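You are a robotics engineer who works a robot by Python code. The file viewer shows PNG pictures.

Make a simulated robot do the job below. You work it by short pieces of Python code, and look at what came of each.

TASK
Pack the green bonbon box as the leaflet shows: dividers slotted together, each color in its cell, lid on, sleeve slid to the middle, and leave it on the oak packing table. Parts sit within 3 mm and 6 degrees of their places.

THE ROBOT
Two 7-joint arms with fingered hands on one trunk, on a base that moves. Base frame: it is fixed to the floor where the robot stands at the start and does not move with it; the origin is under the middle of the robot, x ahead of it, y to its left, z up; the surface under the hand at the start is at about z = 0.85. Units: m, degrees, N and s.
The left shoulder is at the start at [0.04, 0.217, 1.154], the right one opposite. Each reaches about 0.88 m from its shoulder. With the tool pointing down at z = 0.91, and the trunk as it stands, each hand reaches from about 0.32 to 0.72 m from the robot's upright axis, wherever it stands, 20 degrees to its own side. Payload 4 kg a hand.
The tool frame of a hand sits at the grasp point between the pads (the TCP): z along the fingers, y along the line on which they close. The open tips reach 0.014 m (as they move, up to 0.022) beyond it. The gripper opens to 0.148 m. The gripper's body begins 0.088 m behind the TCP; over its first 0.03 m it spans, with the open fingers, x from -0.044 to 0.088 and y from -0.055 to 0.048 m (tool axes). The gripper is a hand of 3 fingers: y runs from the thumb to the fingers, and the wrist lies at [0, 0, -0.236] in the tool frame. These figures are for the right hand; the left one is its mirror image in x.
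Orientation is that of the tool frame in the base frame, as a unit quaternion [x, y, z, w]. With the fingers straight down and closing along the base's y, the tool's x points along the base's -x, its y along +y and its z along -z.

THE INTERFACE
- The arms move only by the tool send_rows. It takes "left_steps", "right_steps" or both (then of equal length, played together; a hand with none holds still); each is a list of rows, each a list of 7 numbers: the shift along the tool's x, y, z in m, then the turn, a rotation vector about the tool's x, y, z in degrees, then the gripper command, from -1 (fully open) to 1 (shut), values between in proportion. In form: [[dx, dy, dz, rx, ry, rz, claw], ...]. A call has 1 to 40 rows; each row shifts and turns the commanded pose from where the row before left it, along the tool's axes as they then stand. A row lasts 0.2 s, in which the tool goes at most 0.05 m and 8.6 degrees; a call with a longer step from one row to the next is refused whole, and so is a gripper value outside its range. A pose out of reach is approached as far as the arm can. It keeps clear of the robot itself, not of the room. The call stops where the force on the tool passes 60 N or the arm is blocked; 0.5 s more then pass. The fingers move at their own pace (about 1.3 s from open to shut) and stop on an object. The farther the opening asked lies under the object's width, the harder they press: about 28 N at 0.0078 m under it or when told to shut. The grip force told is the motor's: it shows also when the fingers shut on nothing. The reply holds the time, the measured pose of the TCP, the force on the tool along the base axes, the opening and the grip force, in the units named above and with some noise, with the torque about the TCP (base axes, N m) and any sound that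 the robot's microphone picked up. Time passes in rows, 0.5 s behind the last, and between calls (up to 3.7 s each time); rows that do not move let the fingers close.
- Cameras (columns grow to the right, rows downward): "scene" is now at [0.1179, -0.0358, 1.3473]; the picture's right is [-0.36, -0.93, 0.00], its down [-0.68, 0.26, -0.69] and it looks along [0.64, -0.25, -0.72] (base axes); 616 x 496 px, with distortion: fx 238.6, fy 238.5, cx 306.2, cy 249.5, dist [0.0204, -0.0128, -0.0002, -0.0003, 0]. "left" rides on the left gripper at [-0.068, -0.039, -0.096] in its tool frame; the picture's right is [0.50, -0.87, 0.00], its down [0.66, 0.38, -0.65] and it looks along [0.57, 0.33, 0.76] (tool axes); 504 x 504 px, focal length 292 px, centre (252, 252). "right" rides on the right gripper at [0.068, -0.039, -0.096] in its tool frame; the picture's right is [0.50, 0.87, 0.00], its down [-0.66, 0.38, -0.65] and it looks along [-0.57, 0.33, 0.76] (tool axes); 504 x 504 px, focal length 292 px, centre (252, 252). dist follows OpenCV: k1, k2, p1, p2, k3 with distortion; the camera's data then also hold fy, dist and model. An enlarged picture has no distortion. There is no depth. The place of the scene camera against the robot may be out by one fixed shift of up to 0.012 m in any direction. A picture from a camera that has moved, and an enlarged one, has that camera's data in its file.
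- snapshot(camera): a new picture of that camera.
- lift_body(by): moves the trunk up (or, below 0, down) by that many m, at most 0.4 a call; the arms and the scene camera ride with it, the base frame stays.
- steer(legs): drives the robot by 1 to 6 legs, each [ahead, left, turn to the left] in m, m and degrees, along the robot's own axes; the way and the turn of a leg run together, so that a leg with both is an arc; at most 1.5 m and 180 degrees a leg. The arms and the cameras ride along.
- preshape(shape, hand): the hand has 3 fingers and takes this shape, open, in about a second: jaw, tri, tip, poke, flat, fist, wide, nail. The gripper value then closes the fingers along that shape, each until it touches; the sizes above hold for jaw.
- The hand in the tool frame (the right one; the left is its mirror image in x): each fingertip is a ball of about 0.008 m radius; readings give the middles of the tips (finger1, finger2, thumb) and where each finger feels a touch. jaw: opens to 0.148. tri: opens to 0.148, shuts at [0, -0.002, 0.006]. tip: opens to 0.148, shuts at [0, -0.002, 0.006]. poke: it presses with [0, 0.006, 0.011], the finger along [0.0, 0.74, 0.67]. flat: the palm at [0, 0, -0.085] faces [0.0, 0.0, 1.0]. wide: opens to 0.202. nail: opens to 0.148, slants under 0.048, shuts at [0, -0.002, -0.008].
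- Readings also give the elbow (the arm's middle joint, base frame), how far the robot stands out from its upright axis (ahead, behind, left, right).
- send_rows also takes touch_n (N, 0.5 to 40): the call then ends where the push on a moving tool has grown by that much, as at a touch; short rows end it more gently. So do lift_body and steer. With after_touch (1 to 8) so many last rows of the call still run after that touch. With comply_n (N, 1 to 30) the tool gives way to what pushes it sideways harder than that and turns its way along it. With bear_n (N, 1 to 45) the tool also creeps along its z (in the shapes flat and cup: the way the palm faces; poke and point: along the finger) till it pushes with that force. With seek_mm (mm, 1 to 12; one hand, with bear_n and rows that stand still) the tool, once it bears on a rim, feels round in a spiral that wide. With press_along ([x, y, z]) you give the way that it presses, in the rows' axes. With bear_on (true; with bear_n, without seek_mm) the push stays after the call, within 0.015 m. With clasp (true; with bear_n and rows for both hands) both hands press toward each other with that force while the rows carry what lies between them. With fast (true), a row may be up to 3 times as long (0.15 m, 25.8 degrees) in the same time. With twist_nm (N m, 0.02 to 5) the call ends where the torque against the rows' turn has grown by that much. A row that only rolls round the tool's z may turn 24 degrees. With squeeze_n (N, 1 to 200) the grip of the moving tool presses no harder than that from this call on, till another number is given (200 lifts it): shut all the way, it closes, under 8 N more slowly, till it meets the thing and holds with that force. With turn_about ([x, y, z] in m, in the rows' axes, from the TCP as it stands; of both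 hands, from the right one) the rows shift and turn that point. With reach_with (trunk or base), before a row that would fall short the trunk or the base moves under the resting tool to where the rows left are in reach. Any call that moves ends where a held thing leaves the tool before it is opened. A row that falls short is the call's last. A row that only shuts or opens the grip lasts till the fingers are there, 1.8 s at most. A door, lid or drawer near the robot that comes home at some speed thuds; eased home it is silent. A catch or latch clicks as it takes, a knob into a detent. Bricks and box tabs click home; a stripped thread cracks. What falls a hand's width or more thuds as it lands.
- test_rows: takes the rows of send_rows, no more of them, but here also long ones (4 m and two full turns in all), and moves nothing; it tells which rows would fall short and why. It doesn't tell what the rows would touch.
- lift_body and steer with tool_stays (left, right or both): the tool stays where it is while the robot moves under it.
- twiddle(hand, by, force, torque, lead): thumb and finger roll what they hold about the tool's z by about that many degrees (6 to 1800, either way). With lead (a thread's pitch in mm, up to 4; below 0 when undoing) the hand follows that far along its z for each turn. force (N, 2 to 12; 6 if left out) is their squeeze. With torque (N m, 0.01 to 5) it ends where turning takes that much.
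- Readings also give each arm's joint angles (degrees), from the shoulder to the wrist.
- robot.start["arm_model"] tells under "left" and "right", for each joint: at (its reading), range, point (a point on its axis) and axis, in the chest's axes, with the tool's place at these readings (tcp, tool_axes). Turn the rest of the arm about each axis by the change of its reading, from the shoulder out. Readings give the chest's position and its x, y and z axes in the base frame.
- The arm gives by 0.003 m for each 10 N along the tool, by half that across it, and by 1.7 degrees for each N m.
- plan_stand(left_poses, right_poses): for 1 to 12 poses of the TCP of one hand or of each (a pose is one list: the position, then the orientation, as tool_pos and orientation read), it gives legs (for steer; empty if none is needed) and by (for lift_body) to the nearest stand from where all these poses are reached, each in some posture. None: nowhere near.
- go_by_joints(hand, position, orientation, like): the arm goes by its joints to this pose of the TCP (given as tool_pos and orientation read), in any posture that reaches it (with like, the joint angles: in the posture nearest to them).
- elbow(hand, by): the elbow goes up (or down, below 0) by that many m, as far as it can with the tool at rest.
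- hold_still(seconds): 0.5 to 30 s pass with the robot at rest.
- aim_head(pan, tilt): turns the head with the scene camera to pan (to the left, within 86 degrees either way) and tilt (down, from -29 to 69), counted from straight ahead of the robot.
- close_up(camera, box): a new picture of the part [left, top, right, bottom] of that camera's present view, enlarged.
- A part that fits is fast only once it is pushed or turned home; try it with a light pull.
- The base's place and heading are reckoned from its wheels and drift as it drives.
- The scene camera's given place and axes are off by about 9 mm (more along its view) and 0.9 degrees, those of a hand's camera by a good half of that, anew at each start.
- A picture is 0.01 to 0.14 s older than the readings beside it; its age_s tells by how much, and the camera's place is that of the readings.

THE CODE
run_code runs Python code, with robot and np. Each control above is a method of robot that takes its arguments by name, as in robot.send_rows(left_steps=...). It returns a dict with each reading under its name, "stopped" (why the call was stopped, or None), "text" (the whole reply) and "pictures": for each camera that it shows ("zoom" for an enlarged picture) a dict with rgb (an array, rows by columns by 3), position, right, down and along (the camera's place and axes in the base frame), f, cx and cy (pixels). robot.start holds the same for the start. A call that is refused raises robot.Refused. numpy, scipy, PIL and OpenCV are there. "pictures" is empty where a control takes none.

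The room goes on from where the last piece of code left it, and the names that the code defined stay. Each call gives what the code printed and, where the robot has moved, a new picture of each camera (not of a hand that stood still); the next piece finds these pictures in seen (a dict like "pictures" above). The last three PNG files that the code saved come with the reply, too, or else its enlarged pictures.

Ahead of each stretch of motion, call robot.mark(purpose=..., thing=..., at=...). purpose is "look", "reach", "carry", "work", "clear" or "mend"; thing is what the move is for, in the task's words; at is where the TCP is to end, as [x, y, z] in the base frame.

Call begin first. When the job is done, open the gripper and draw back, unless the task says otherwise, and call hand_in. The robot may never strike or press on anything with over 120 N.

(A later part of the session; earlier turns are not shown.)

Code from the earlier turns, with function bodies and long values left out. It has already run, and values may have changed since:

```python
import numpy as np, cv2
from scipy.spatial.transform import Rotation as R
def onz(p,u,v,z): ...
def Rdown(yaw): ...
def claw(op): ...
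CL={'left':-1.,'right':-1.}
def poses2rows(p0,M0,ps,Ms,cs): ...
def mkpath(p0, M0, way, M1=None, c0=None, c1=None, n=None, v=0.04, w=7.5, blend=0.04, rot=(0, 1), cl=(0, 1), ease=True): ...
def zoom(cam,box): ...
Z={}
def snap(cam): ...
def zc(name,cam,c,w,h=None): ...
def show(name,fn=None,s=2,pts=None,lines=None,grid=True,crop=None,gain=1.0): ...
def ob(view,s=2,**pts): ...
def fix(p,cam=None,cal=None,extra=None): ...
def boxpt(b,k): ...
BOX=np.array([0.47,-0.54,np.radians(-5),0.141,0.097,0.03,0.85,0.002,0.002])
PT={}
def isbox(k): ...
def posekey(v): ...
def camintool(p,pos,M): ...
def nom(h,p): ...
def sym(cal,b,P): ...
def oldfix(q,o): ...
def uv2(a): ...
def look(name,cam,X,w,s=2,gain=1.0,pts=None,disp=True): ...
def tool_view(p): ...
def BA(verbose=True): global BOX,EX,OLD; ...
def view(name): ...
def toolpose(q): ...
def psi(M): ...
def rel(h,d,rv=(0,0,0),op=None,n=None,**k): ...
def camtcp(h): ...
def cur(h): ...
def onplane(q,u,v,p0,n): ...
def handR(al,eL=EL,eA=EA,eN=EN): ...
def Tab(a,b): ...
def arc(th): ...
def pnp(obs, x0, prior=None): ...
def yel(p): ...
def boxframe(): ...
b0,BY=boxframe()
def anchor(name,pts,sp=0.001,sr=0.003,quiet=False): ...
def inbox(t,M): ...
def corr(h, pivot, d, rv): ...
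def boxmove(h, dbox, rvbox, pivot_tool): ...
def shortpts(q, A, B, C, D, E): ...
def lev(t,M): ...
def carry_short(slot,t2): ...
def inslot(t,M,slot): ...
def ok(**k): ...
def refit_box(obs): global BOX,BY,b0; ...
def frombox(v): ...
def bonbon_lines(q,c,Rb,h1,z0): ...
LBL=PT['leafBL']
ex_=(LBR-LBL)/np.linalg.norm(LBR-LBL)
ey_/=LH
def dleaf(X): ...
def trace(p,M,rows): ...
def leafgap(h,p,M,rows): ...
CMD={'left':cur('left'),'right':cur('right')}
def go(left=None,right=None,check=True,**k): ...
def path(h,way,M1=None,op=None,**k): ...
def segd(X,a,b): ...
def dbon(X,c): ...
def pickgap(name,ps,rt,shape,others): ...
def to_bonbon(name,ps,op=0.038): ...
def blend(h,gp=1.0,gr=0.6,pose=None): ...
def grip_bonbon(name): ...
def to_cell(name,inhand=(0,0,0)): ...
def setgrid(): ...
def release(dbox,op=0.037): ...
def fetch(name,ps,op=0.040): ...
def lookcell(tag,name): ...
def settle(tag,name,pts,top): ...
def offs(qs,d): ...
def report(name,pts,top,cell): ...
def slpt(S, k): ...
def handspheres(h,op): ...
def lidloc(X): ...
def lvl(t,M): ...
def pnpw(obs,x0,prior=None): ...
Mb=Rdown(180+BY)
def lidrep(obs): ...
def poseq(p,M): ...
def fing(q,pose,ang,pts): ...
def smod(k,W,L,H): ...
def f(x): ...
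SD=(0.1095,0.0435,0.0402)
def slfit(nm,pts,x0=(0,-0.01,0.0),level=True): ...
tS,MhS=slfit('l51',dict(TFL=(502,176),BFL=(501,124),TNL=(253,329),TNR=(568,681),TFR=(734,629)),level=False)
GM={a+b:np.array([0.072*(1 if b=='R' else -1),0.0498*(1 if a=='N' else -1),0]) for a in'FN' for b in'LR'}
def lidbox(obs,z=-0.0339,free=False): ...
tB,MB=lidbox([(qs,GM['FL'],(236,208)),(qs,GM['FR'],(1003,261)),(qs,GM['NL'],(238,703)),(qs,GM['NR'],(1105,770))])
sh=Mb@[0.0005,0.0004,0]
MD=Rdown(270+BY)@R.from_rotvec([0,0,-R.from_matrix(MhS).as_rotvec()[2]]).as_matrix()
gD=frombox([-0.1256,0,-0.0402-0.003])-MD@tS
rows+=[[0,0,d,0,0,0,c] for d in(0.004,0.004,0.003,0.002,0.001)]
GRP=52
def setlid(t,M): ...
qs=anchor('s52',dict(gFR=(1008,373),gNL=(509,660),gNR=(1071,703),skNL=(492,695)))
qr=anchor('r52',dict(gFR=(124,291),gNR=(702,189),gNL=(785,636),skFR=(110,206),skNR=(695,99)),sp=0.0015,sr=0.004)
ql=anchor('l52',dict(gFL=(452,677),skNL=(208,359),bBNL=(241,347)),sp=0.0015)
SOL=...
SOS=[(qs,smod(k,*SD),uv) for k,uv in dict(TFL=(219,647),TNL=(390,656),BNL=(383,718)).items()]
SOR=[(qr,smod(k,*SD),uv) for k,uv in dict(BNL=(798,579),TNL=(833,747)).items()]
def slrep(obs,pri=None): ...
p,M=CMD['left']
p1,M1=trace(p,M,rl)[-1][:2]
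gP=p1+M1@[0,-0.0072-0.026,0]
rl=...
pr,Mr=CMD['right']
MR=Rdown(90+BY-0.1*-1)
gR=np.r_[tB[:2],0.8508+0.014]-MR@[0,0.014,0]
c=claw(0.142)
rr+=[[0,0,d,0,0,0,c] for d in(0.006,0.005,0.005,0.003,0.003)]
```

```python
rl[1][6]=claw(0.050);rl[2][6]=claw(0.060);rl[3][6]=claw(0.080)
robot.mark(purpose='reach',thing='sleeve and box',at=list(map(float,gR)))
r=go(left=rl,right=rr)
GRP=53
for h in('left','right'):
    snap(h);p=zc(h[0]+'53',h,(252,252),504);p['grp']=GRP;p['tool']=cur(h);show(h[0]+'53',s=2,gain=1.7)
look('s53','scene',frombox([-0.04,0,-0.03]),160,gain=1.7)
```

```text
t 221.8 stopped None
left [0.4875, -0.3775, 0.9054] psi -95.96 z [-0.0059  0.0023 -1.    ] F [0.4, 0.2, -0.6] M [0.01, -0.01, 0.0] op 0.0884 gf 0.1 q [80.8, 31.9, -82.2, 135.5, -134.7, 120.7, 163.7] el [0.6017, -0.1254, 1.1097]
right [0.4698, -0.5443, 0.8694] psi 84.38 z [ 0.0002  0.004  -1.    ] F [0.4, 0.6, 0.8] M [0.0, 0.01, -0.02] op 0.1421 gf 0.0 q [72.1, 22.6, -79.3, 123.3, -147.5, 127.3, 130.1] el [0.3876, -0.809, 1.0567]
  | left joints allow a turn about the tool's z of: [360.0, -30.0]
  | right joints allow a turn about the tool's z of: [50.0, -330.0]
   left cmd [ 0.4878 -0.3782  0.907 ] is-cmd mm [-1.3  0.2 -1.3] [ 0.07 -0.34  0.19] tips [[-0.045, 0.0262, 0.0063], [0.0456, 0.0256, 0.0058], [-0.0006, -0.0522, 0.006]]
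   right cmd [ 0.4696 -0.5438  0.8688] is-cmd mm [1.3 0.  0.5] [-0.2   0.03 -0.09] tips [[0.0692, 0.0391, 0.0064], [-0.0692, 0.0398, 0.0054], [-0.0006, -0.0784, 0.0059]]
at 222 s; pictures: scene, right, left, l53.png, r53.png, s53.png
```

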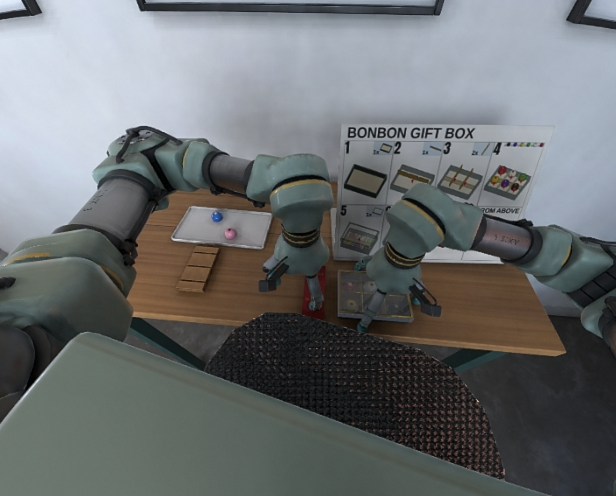

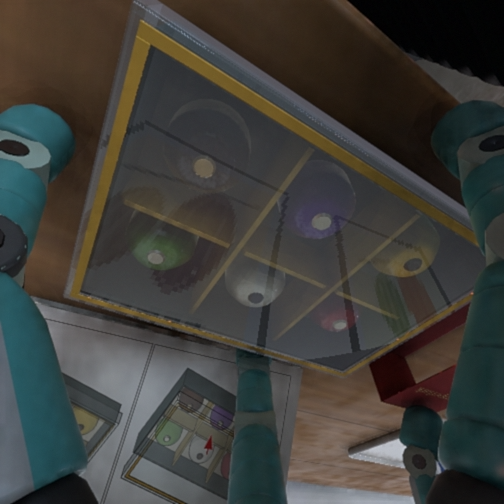

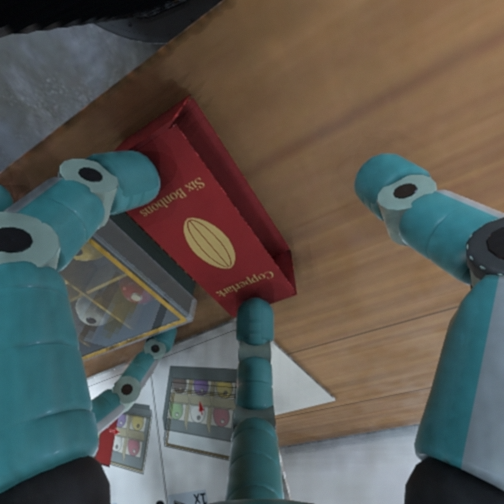

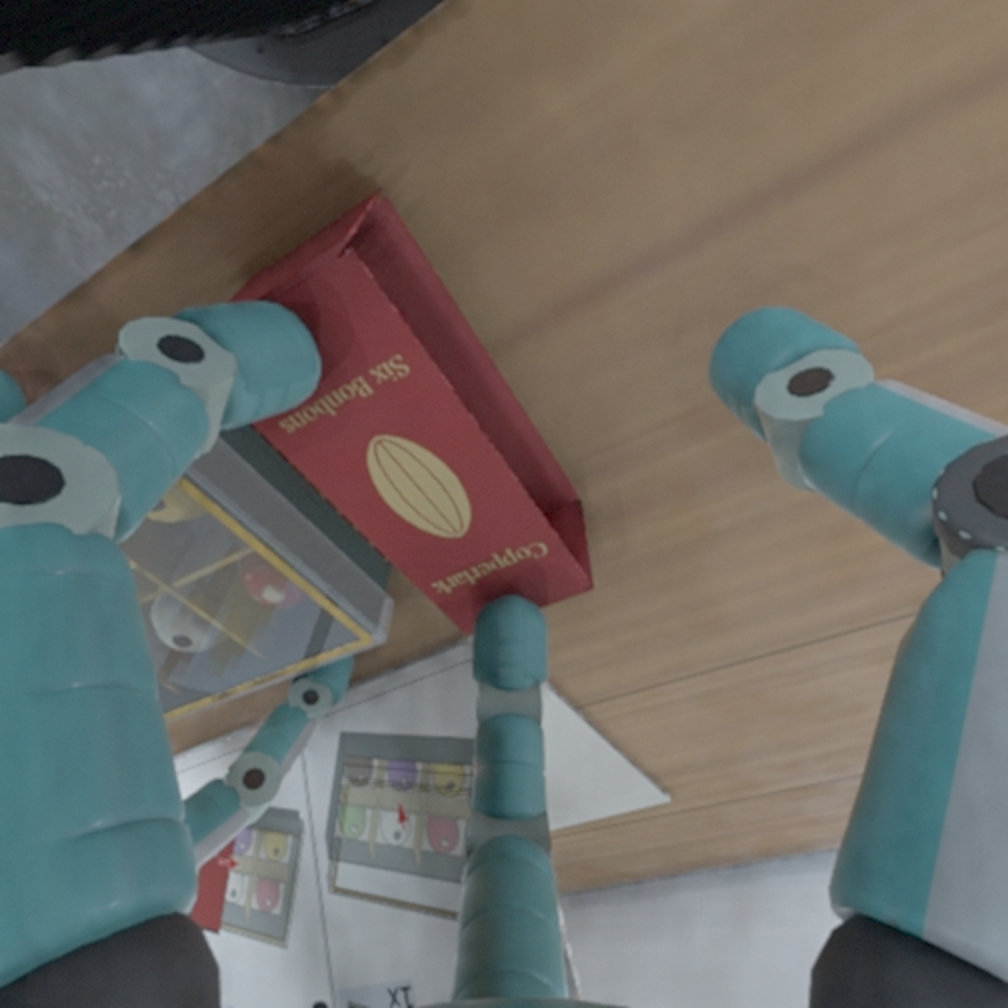

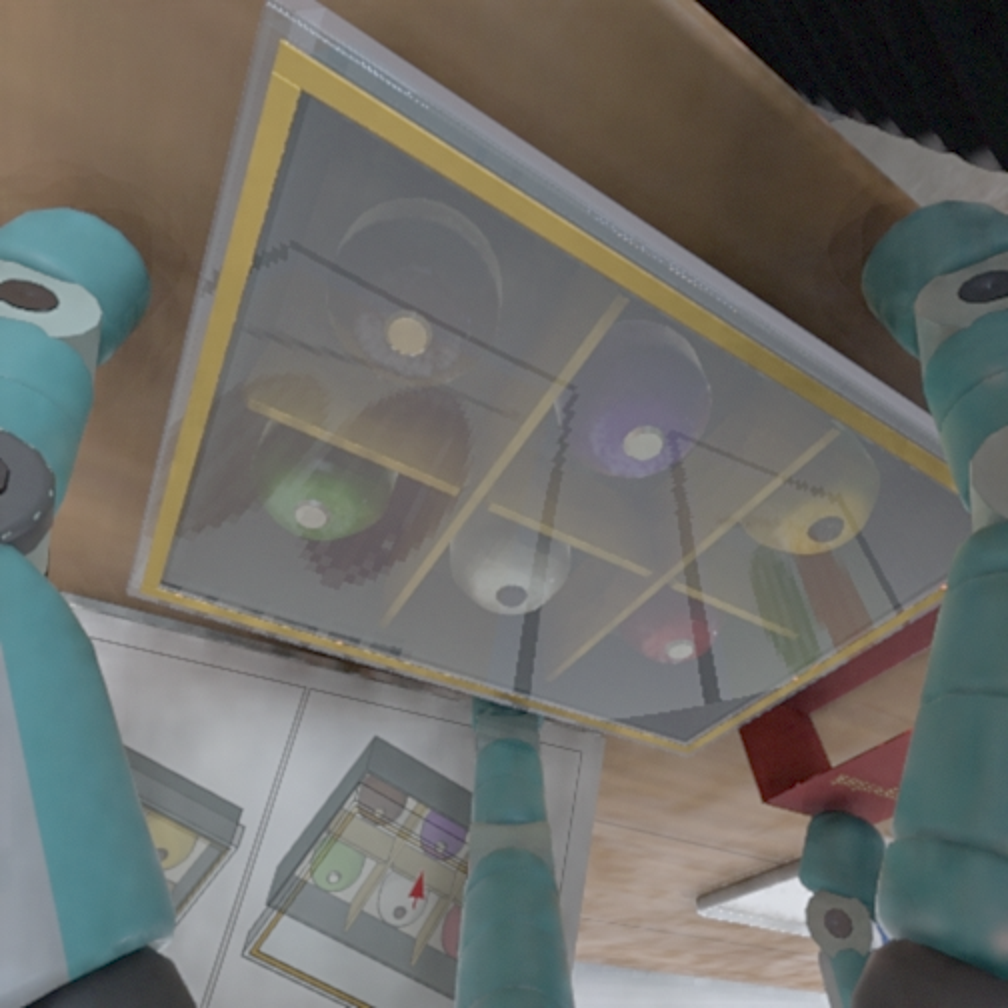

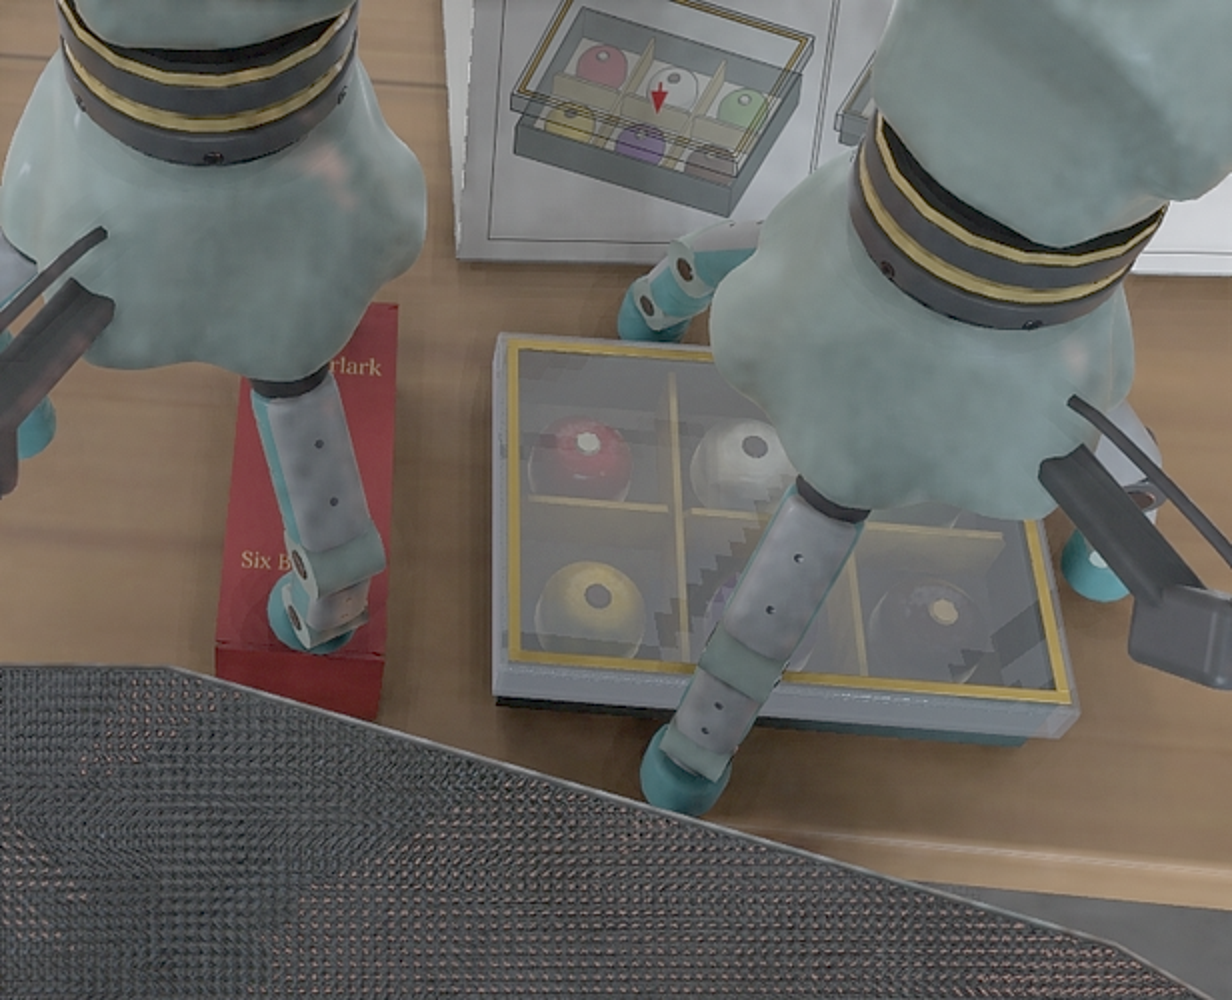

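```python
GI={a+b:np.array([0.069*(1 if b=='R' else -1),0.0468*(1 if a=='N' else -1),0]) for a in'FN' for b in'LR'}
def lidR(nm,pts,level=True):
    q=tool_view(Z[nm]);M0=Rdown(90+BY).T@Mb
    t,M,res,sd=pnpw([(q,GI[k[1:]] if k[0]=='i' else GM[k],uv) for k,uv in pts.items()],(np.array([0,0.014,-0.016]),M0),lvl if level else None)
    print('lid in right hand',(t*1000).round(1),R.from_matrix(M@M0.T).as_rotvec(degrees=True).round(2),res);return t,M
r53=dict(NR=(281,38),iNR=(301,91),FR=(141,591),iFR=(161,583),FL=(690,749))
tR,MhR=lidR('r53',r53);lidR('r53',r53,False)
qs=anchor('s53',dict(gFL=(508,340),gNL=(509,660),gNR=(1070,703),skNL=(492,695)))
ql=anchor('l53',dict(gFL=(374,639),skFL=(391,598),leafBL=(545,640)),sp=0.0015) if False else anchor('l53',dict(gFL=(374,639),skFL=(391,598),red_in=(274,594)),sp=0.0015)
SOL=[(ql,smod(k,*SD),uv) for k,uv in dict(TFL=(342,245),BFL=(375,194),TFR=(592,589),BFR=(580,500)).items()]
SOS=[(qs,smod(k,*SD),uv) for k,uv in dict(TFL=(216,647),TNL=(385,656),BNL=(376,719),TNR=(398,304)).items()]
flat=lambda t,M:np.r_[M[:2,2]/0.001,(t[2]-0.8910)/0.0003]
slrep(SOL,flat);slrep(SOS,flat);tW,MW=slrep(SOL+SOS,flat)
```

```text
lid in right hand [  1.4  14.4 -14. ] [ 0.1   0.01 -0.25] [-0.1  1.1 -0.2 -1.4  0.8 -1.1 -0.   1.  -0.5  0.9  0.  -0.6]
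lid in right hand [  2.   15.2 -16.9] [0.72 3.07 0.39] [-0.4  0.1  0.4 -0.4  0.7 -1.  -0.1  1.4 -0.6  0.1]
s53 extra [-0.3 -0.2 -0.9  0.7  0.2  0.9] res [-0.8 -0.5 -0.8  0.1  0.6  0.6  0.8 -0.4]
l53 extra [ 0.1  0.7 -0.9 -0.9 -0.3 -0.2] res [ 0.6 -0.5  0.3  0.8 -0.8 -0.2]
sleeve top in box [-125.2   -0.3  -40.3] rot [ 0.    0.01 -0.64] [-0.9  0.8  1.4 -0.5 -0.1 -0.4 -0.3 -0.6  0.1 -0.1  0.2]
sleeve top in box [-125.6    0.4  -40.2] rot [-0.    0.   -0.34] [ 0.2 -0.7 -0.1  1.   0.3 -0.6 -0.4  0.4 -0.  -0.   0.1]
sleeve top in box [-125.4    0.   -40.3] rot [ 0.01  0.   -0.37] [-0.6 -0.4  1.7 -1.6 -0.5 -0.5 -0.6 -0.8  0.7 -1.4  0.4  0.3  0.7 -1.3  0.  -0.2  0.1 -0.1  0.3]
at 222 s; pictures: none, as the robot has not moved
```

```python
c=CL['left']
robot.mark(purpose='work',thing='sleeve',at=list(map(float,gP-[0,0,0.003])))
r=go(left=[[0,0,0,0,0,0,c]]*5,bear_n=7,bear_on=True,squeeze_n=200);print([l for l in r['text'].split('\n') if 'mean' in l or 'bear' in l or 'push' in l])
c=CL['right']
robot.mark(purpose='reach',thing='box',at=list(map(float,gR)))
r=go(right=[[0.0007,0,0.0015,0,0,-0.1,c],[0.0007,0,0.0015,0,0,-0.1,c]]+[[0,0,0.001,0,0,0,c]]*6,touch_n=2.5)
print(r['left_wrist_force'],r.get('right_touch'),r['left_fingertips'])
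GRP=54
for h in('left','right'):
    snap(h);p=zc(h[0]+'54',h,(252,252),504);p['grp']=GRP;p['tool']=cur(h);show(h[0]+'54',s=2,gain=1.7)
```

```text
t 222.9 stopped None
left [0.4894, -0.3796, 0.9041] psi -95.96 z [-0.0042 -0.0038 -1.    ] F [0.5, 1.0, 6.7] M [-0.18, -0.06, -0.02] op 0.088 gf 0.0 q [80.3, 32.2, -82.3, 135.4, -135.2, 120.1, 163.6] el [0.6003, -0.1262, 1.1069]
  | left_touch: [[-0.0461, 0.0265, 0.0151], [0.0469, 0.0247, 0.0141], -]
  | left joints allow a turn about the tool's z of: [360.0, -30.0]
   left cmd [ 0.4878 -0.3782  0.907 ] is-cmd mm [-0.5 -0.3 -3.1] [-0.29 -0.24  0.24] tips [[-0.0461, 0.026, 0.0065], [0.0445, 0.0257, 0.0054], [-0.0006, -0.0522, 0.006]]
['left_mean force: [-0.02, -0.03, 4.39]', 'right_mean force: [-0.08, -0.1, 0.04]']
t 225.0 stopped stopped in row 8 (right hand): the force on the tool changed by as much as was asked; the commanded pose now lies on the row's line, as far along as the tool got
right [0.4683, -0.5445, 0.8634] psi 84.38 z [ 0.0002  0.004  -1.    ] F [0.0, 0.1, 1.3] M [-0.03, 0.01, 0.01] op 0.1427 gf 0.1 q [71.4, 22.7, -79.8, 123.3, -148.2, 126.8, 130.3] el [0.3882, -0.8061, 1.052]
  | left_touch: [[-0.0469, 0.0248, 0.0156], [0.0472, 0.0261, 0.0152], -]
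  | right_touch: [[0.0691, 0.038, 0.013], [-0.0684, 0.0401, 0.013], [-0.0004, -0.0792, 0.0133]]
  | right joints allow a turn about the tool's z of: [50.0, -330.0]
  | stopped in row 8 (right hand): the force on the tool changed by as much as was asked; the commanded pose now lies on the row's line, as far along as the tool got
   right cmd [ 0.4694 -0.5437  0.8636] is-cmd mm [0. 0. 0.] [0. 0. 0.] tips [[0.0692, 0.0391, 0.0064], [-0.0693, 0.0409, 0.0057], [-0.0006, -0.0784, 0.0059]]
[-0.3, 0.5, 7.4] [[0.0691, 0.038, 0.013], [-0.0684, 0.0401, 0.013], [-0.0004, -0.0792, 0.0133]] [[-0.0445, 0.0264, 0.0062], [0.0448, 0.0258, 0.0062], [-0.0006, -0.0522, 0.006]]
at 225 s; pictures: scene, right, l54.png, r54.png
```

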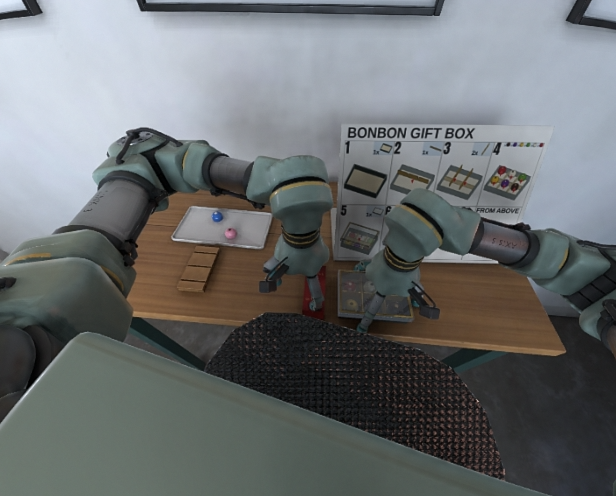

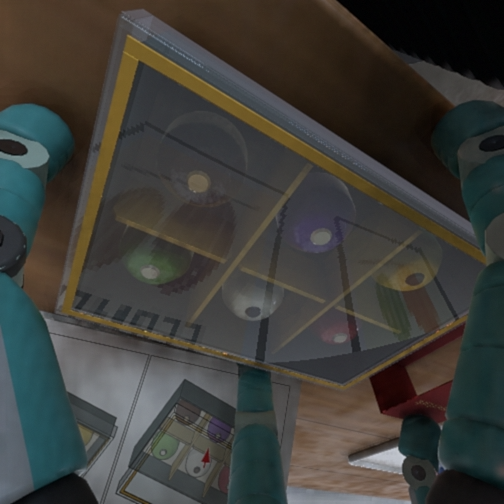

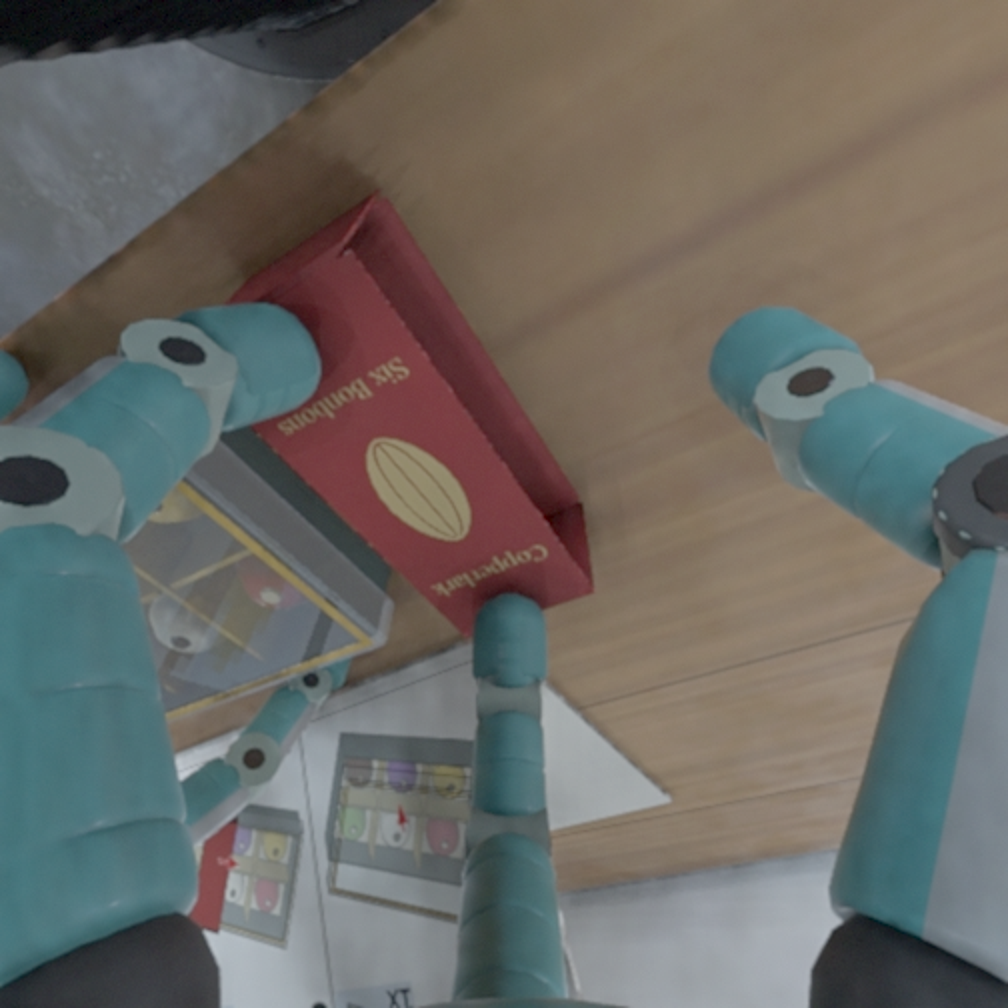

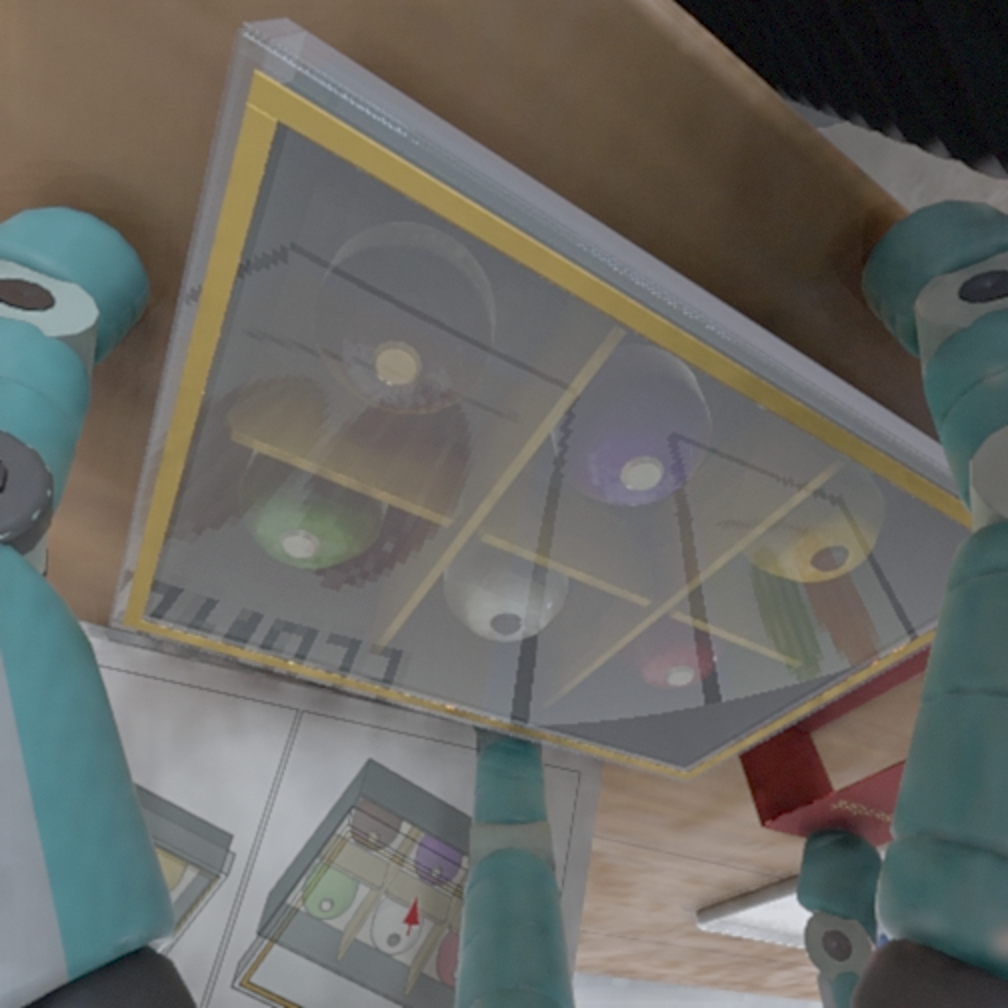

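```python
tR,MhR=lidR('r54',dict(NR=(255,69),iNR=(277,122),FR=(122,625),iFR=(143,617),FL=(690,777)))
dx=float(tR[0]);dy=float(tR[1]-0.0195);print(dx,dy)
assert abs(dx)<0.002 and -0.007<dy<0
rows=[[dx/2,dy/2,0,0,0,0,claw(0.136)],[dx/2,dy/2,0,0,0,0,claw(0.130)],[0,0,0,0,0,0,claw(0.125)],[0,0,0,0,0,0,claw(0.106)],[0,0,0,0,0,0,claw(0.106)]]
robot.mark(purpose='reach',thing='box',at=list(map(float,trace(*CMD['right'],rows)[-1][0])))
r=go(right=rows,squeeze_n=14)
print(r['left_wrist_force'])
GRP=55
for h in('left','right'):
    snap(h);p=zc(h[0]+'55',h,(252,252),504);p['grp']=GRP;p['tool']=cur(h)
show('r55',s=2,gain=1.7)
zc('l55a','left',(150,280),130);show('l55a',s=2,gain=2.2)
look('s55','scene',frombox([-0.04,0,-0.03]),160,gain=1.7)
```

```text
lid in right hand [ -0.9  14.4 -20.9] [ 0.11 -0.   -0.18] [-0.2  0.7 -0.1 -1.   1.  -1.1 -0.1  1.  -0.6  0.9 -0.  -0.6]
-0.0009074595738994164 -0.005115980935120348
t 226.6 stopped None
right [0.4692, -0.5481, 0.8669] psi 84.27 z [ 0.0027  0.0139 -0.9999] F [-1.3, 2.7, 7.0] M [0.25, -0.01, 0.01] op 0.1236 gf 13.8 q [72.6, 23.7, -80.3, 123.6, -145.8, 124.5, 131.2] el [0.3842, -0.811, 1.059]
  | left_touch: [[-0.0479, 0.0258, 0.0151], [0.0479, 0.0254, 0.0151], -]
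  | right_touch: [[0.0564, 0.033, 0.0055], [-0.0547, 0.0329, 0.0058], [-0.0002, -0.0588, -0.0025]]
  | right joints allow a turn about the tool's z of: [50.0, -330.0]
   right cmd [ 0.4698 -0.5489  0.8636] is-cmd mm [-1.6  1.8  2.7] [-0.53 -0.1  -0.07] tips [[0.0559, 0.0328, 0.007], [-0.0563, 0.0316, 0.0093], [0.0005, -0.0636, 0.0077]]
[-0.4, 0.8, 7.1]
at 227 s; pictures: scene, right, r55.png, l55a.png, s55.png
```

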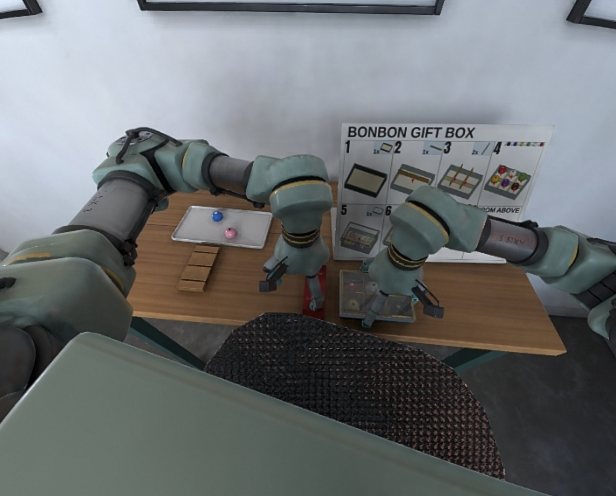

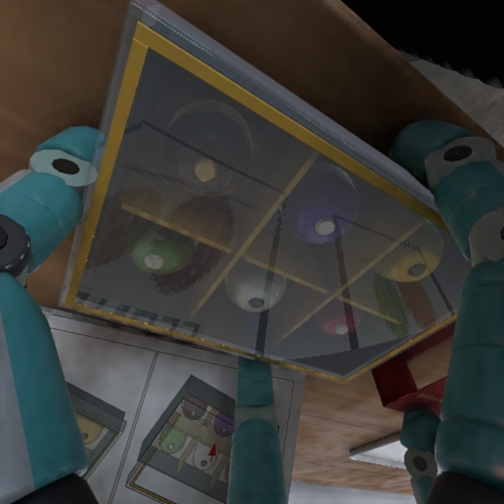

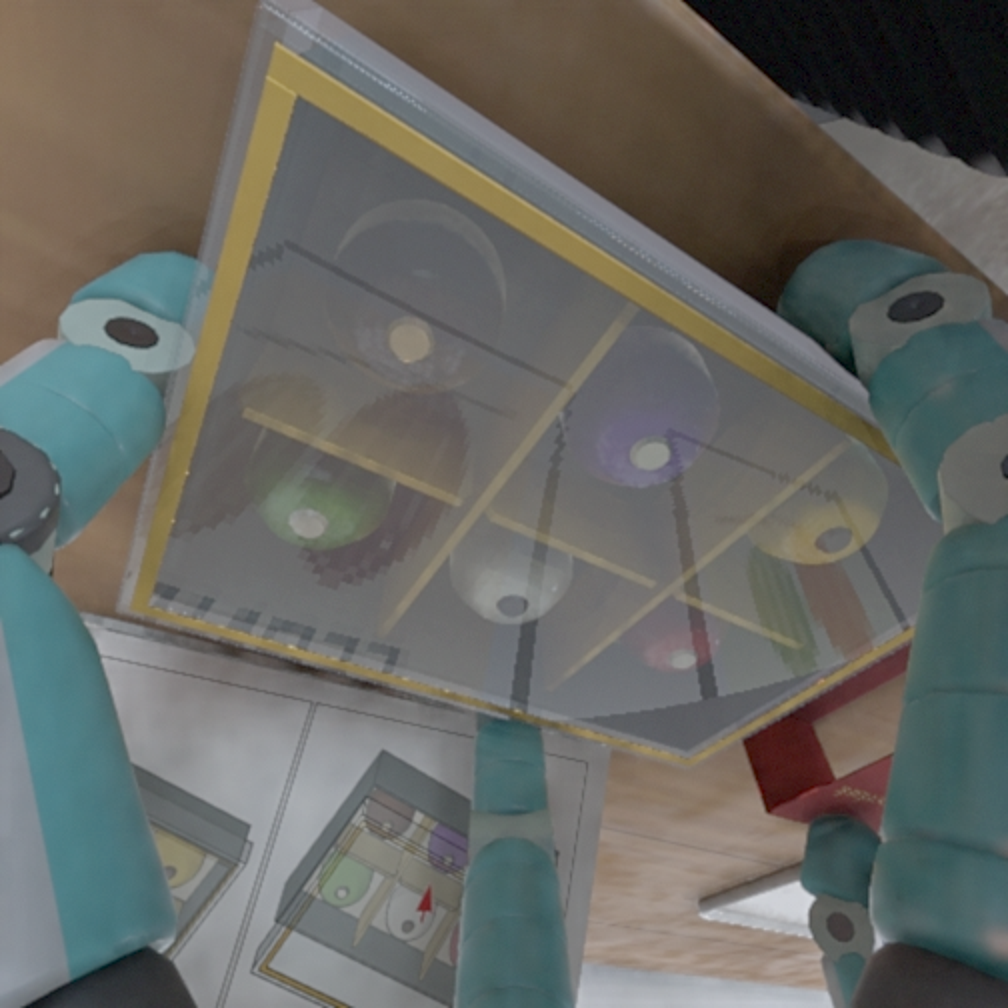

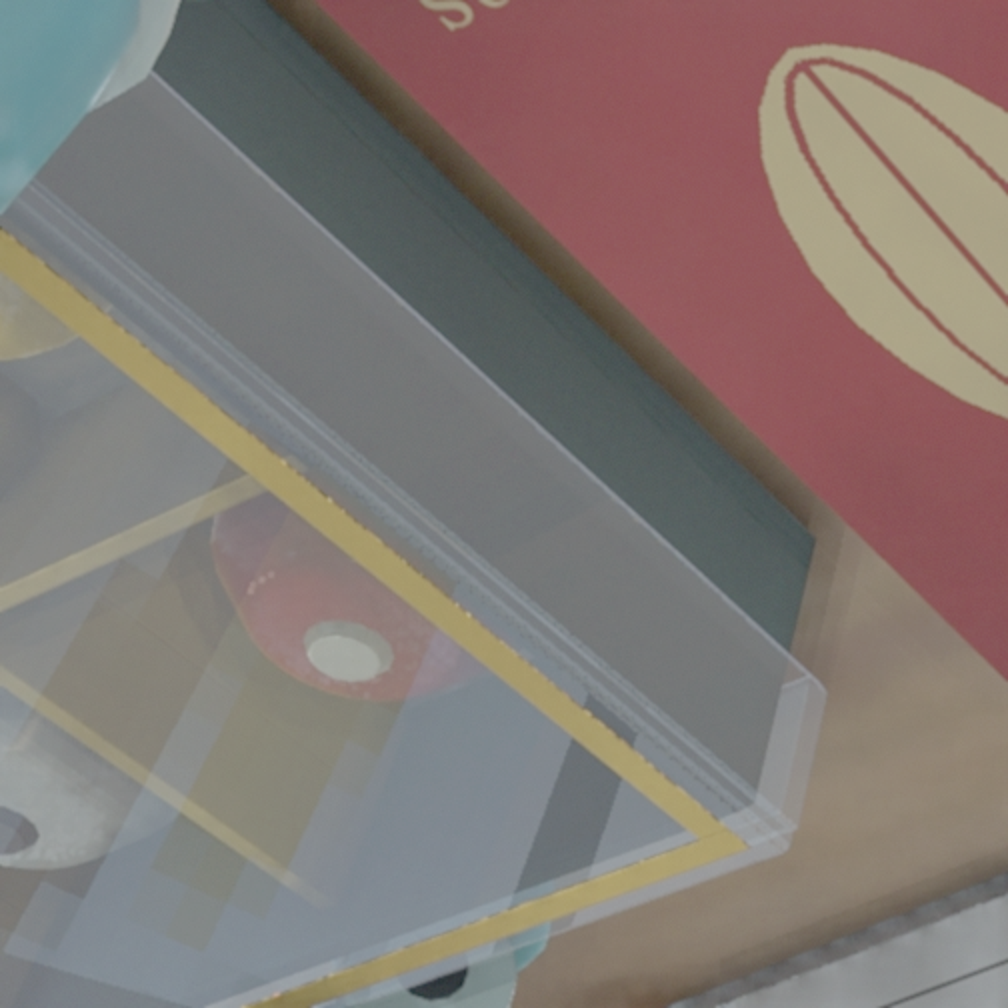

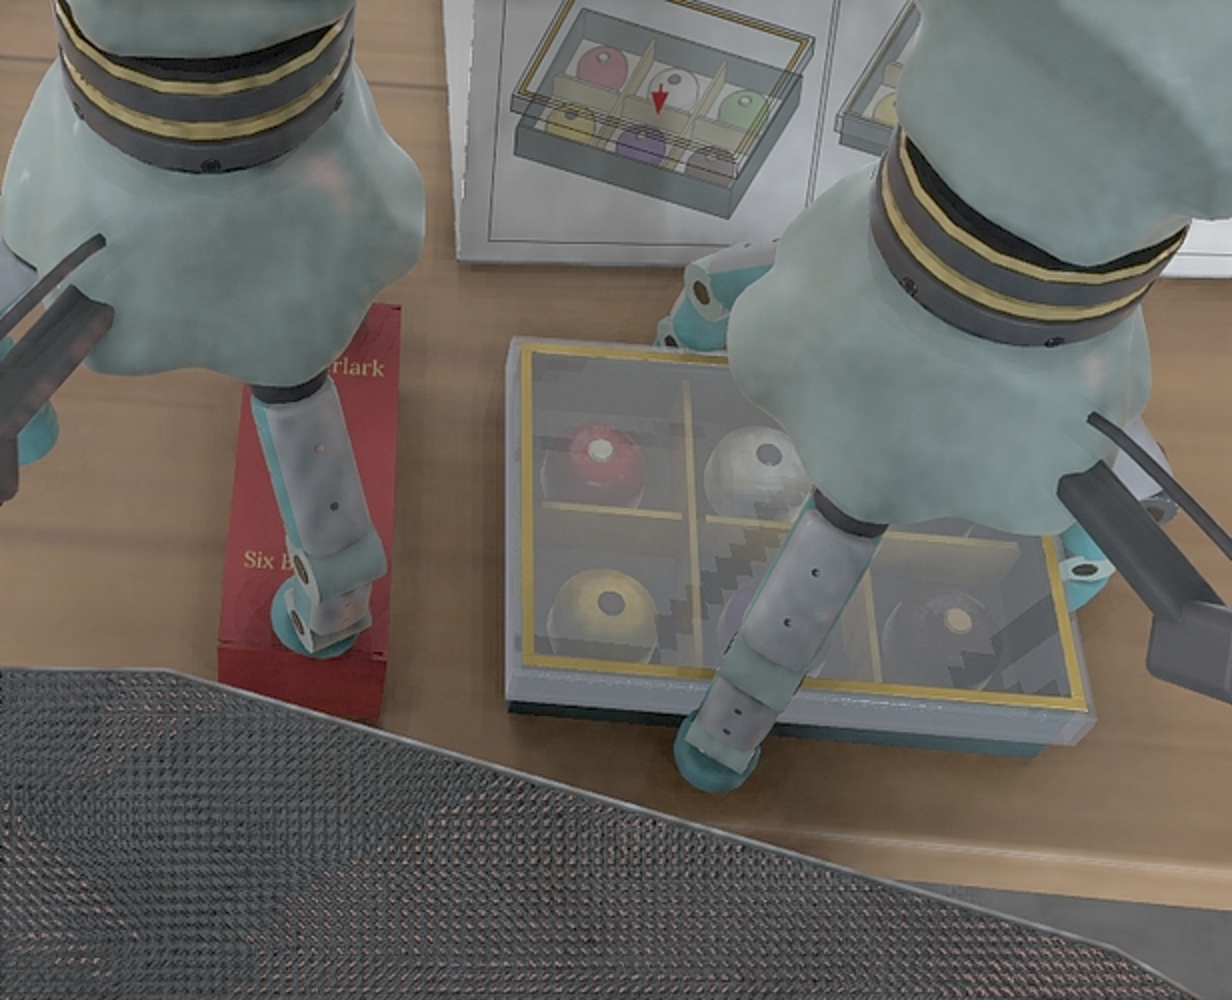

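```python
q53=anchor('s53',dict(gFL=(508,340),gNL=(509,660),gNR=(1070,703),skNL=(492,695)),quiet=True)
PT['lf1']=onz(q53,456/2,258/2,0.856);PT['lf2']=onplane(q53,728,217,LBL,np.cross(ex_,ey_));PT['lf3']=onplane(q53,489,239,LBL,np.cross(ex_,ey_))
qs=anchor('s55',dict(lf1=(457,260),lf2=(729,219),lf3=(490,241)))
t1,M1=lidbox([(qs,GM['FL'],(520,343)),(qs,GM['NL'],(522,665)),(qs,GM['NR'],(1087,710))])
SOS=[(qs,smod(k,*SD),uv) for k,uv in dict(TFL=(218,648),TNL=(387,657),BNL=(379,720),TNR=(401,305)).items()]
tW,MW=slrep(SOS,flat)
tR,MhR=lidR('r55',dict(NR=(275,43),iNR=(297,96),FR=(130,610),iFR=(151,602),FL=(691,765)))
def dev(q,obs):
    return [(k,(inbox(onz(q,u/2,v/2,z),np.eye(3))[0]*1000).round(1)) for k,(u,v,z) in obs.items()]
print(dev(qs,dict(bBNL=(509,712,0.8508),bBNR=(1037,757,0.8508))))
```

```text
s55 extra [-0.1 -0.2 -0.   1.  -0.2  0. ] res [-0.1 -0.   0.1  0.  -0.1 -0.1]
lid top in box [  4.    1.  -33.9] rot [ 0.   -0.   -0.03] [-0.2 -0.  -0.2 -0.1  0.3  0.1  0.   0.   0. ]
sleeve top in box [-125.1    0.3  -40.2] rot [ 0.   0.  -0.3] [ 0.3 -1.   0.2  0.9 -0.1 -0.4 -0.5  0.5  0.  -0.1  0.1]
lid in right hand [  1.2  14.8 -18.6] [ 0.2  -0.01  0.15] [ 0.1  0.6 -0.4 -0.6  0.8 -1.6 -0.3  0.5  0.1  1.4 -0.1 -1.1]
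[('bBNL', array([-67.5,  49.8,   0. ])), ('bBNR', array([74.6, 50.3,  0. ]))]
at 227 s; pictures: none, as the robot has not moved
```

```python
p,M=CMD['right'];c=CL['right']
dM=R.from_rotvec(Mb@np.radians([0,0.9,-0.25])).as_matrix()
print('left end rises by',(dM@(Mb@[-0.088,0,0]))[2])
M1=dM@M
ps=[p+[0,0,0.002],p+[0,0,0.0045]]+[p+[0,0,0.0055]+Mb@np.array([-0.0285,-0.0012,0])*f for f in(0.1,0.3,0.55,0.78,0.93,1.0)]
Ms=[R.from_rotvec(Mb@np.radians([0,0.9,-0.25])*f).as_matrix()@M for f in(0.3,0.7,1,1,1,1,1,1)]
rows=poses2rows(p,M,ps,Ms,[c]*8)
robot.mark(purpose='carry',thing='box',at=list(map(float,ps[-1])))
r=go(right=rows);print(r['left_wrist_force'])
GRP=56
for h in('left','right'):
    snap(h);p=zc(h[0]+'56',h,(252,252),504);p['grp']=GRP;p['tool']=cur(h)
show('r56',s=2,gain=1.7)
zc('l56a','left',(185,280),130);show('l56a',s=2,gain=2.2)
look('s56','scene',frombox([-0.04,0,-0.03]),160,gain=1.7)
```

```text
left end rises by -0.0013822395373766475
t 228.6 stopped None
right [0.4727, -0.5221, 0.8689] psi 84.27 z [ 0.0032 -0.0162 -0.9999] F [0.2, -1.1, -0.2] M [-0.03, -0.01, -0.02] op 0.1227 gf 14.4 q [73.9, 18.3, -81.8, 121.5, -146.8, 126.6, 133.6] el [0.4072, -0.7871, 1.0625]
  | left_touch: [[-0.047, 0.0251, 0.0148], [0.0485, 0.0255, 0.0157], -]
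  | right_touch: [[0.0521, 0.0325, -0.0011], [-0.0523, 0.0319, -0.0009], [0.0004, -0.059, -0.0024]]
  | right joints allow a turn about the tool's z of: [50.0, -330.0]
   right cmd [ 0.4739 -0.5207  0.8691] is-cmd mm [-0.6 -0.3  0.2] [ 0.12 -0.12  0.13] tips [[0.056, 0.0318, 0.0076], [-0.0562, 0.0313, 0.0091], [-0.0003, -0.0652, 0.0089]]
[-1.2, 0.1, 7.8]
at 229 s; pictures: scene, right, r56.png, l56a.png, s56.png
```

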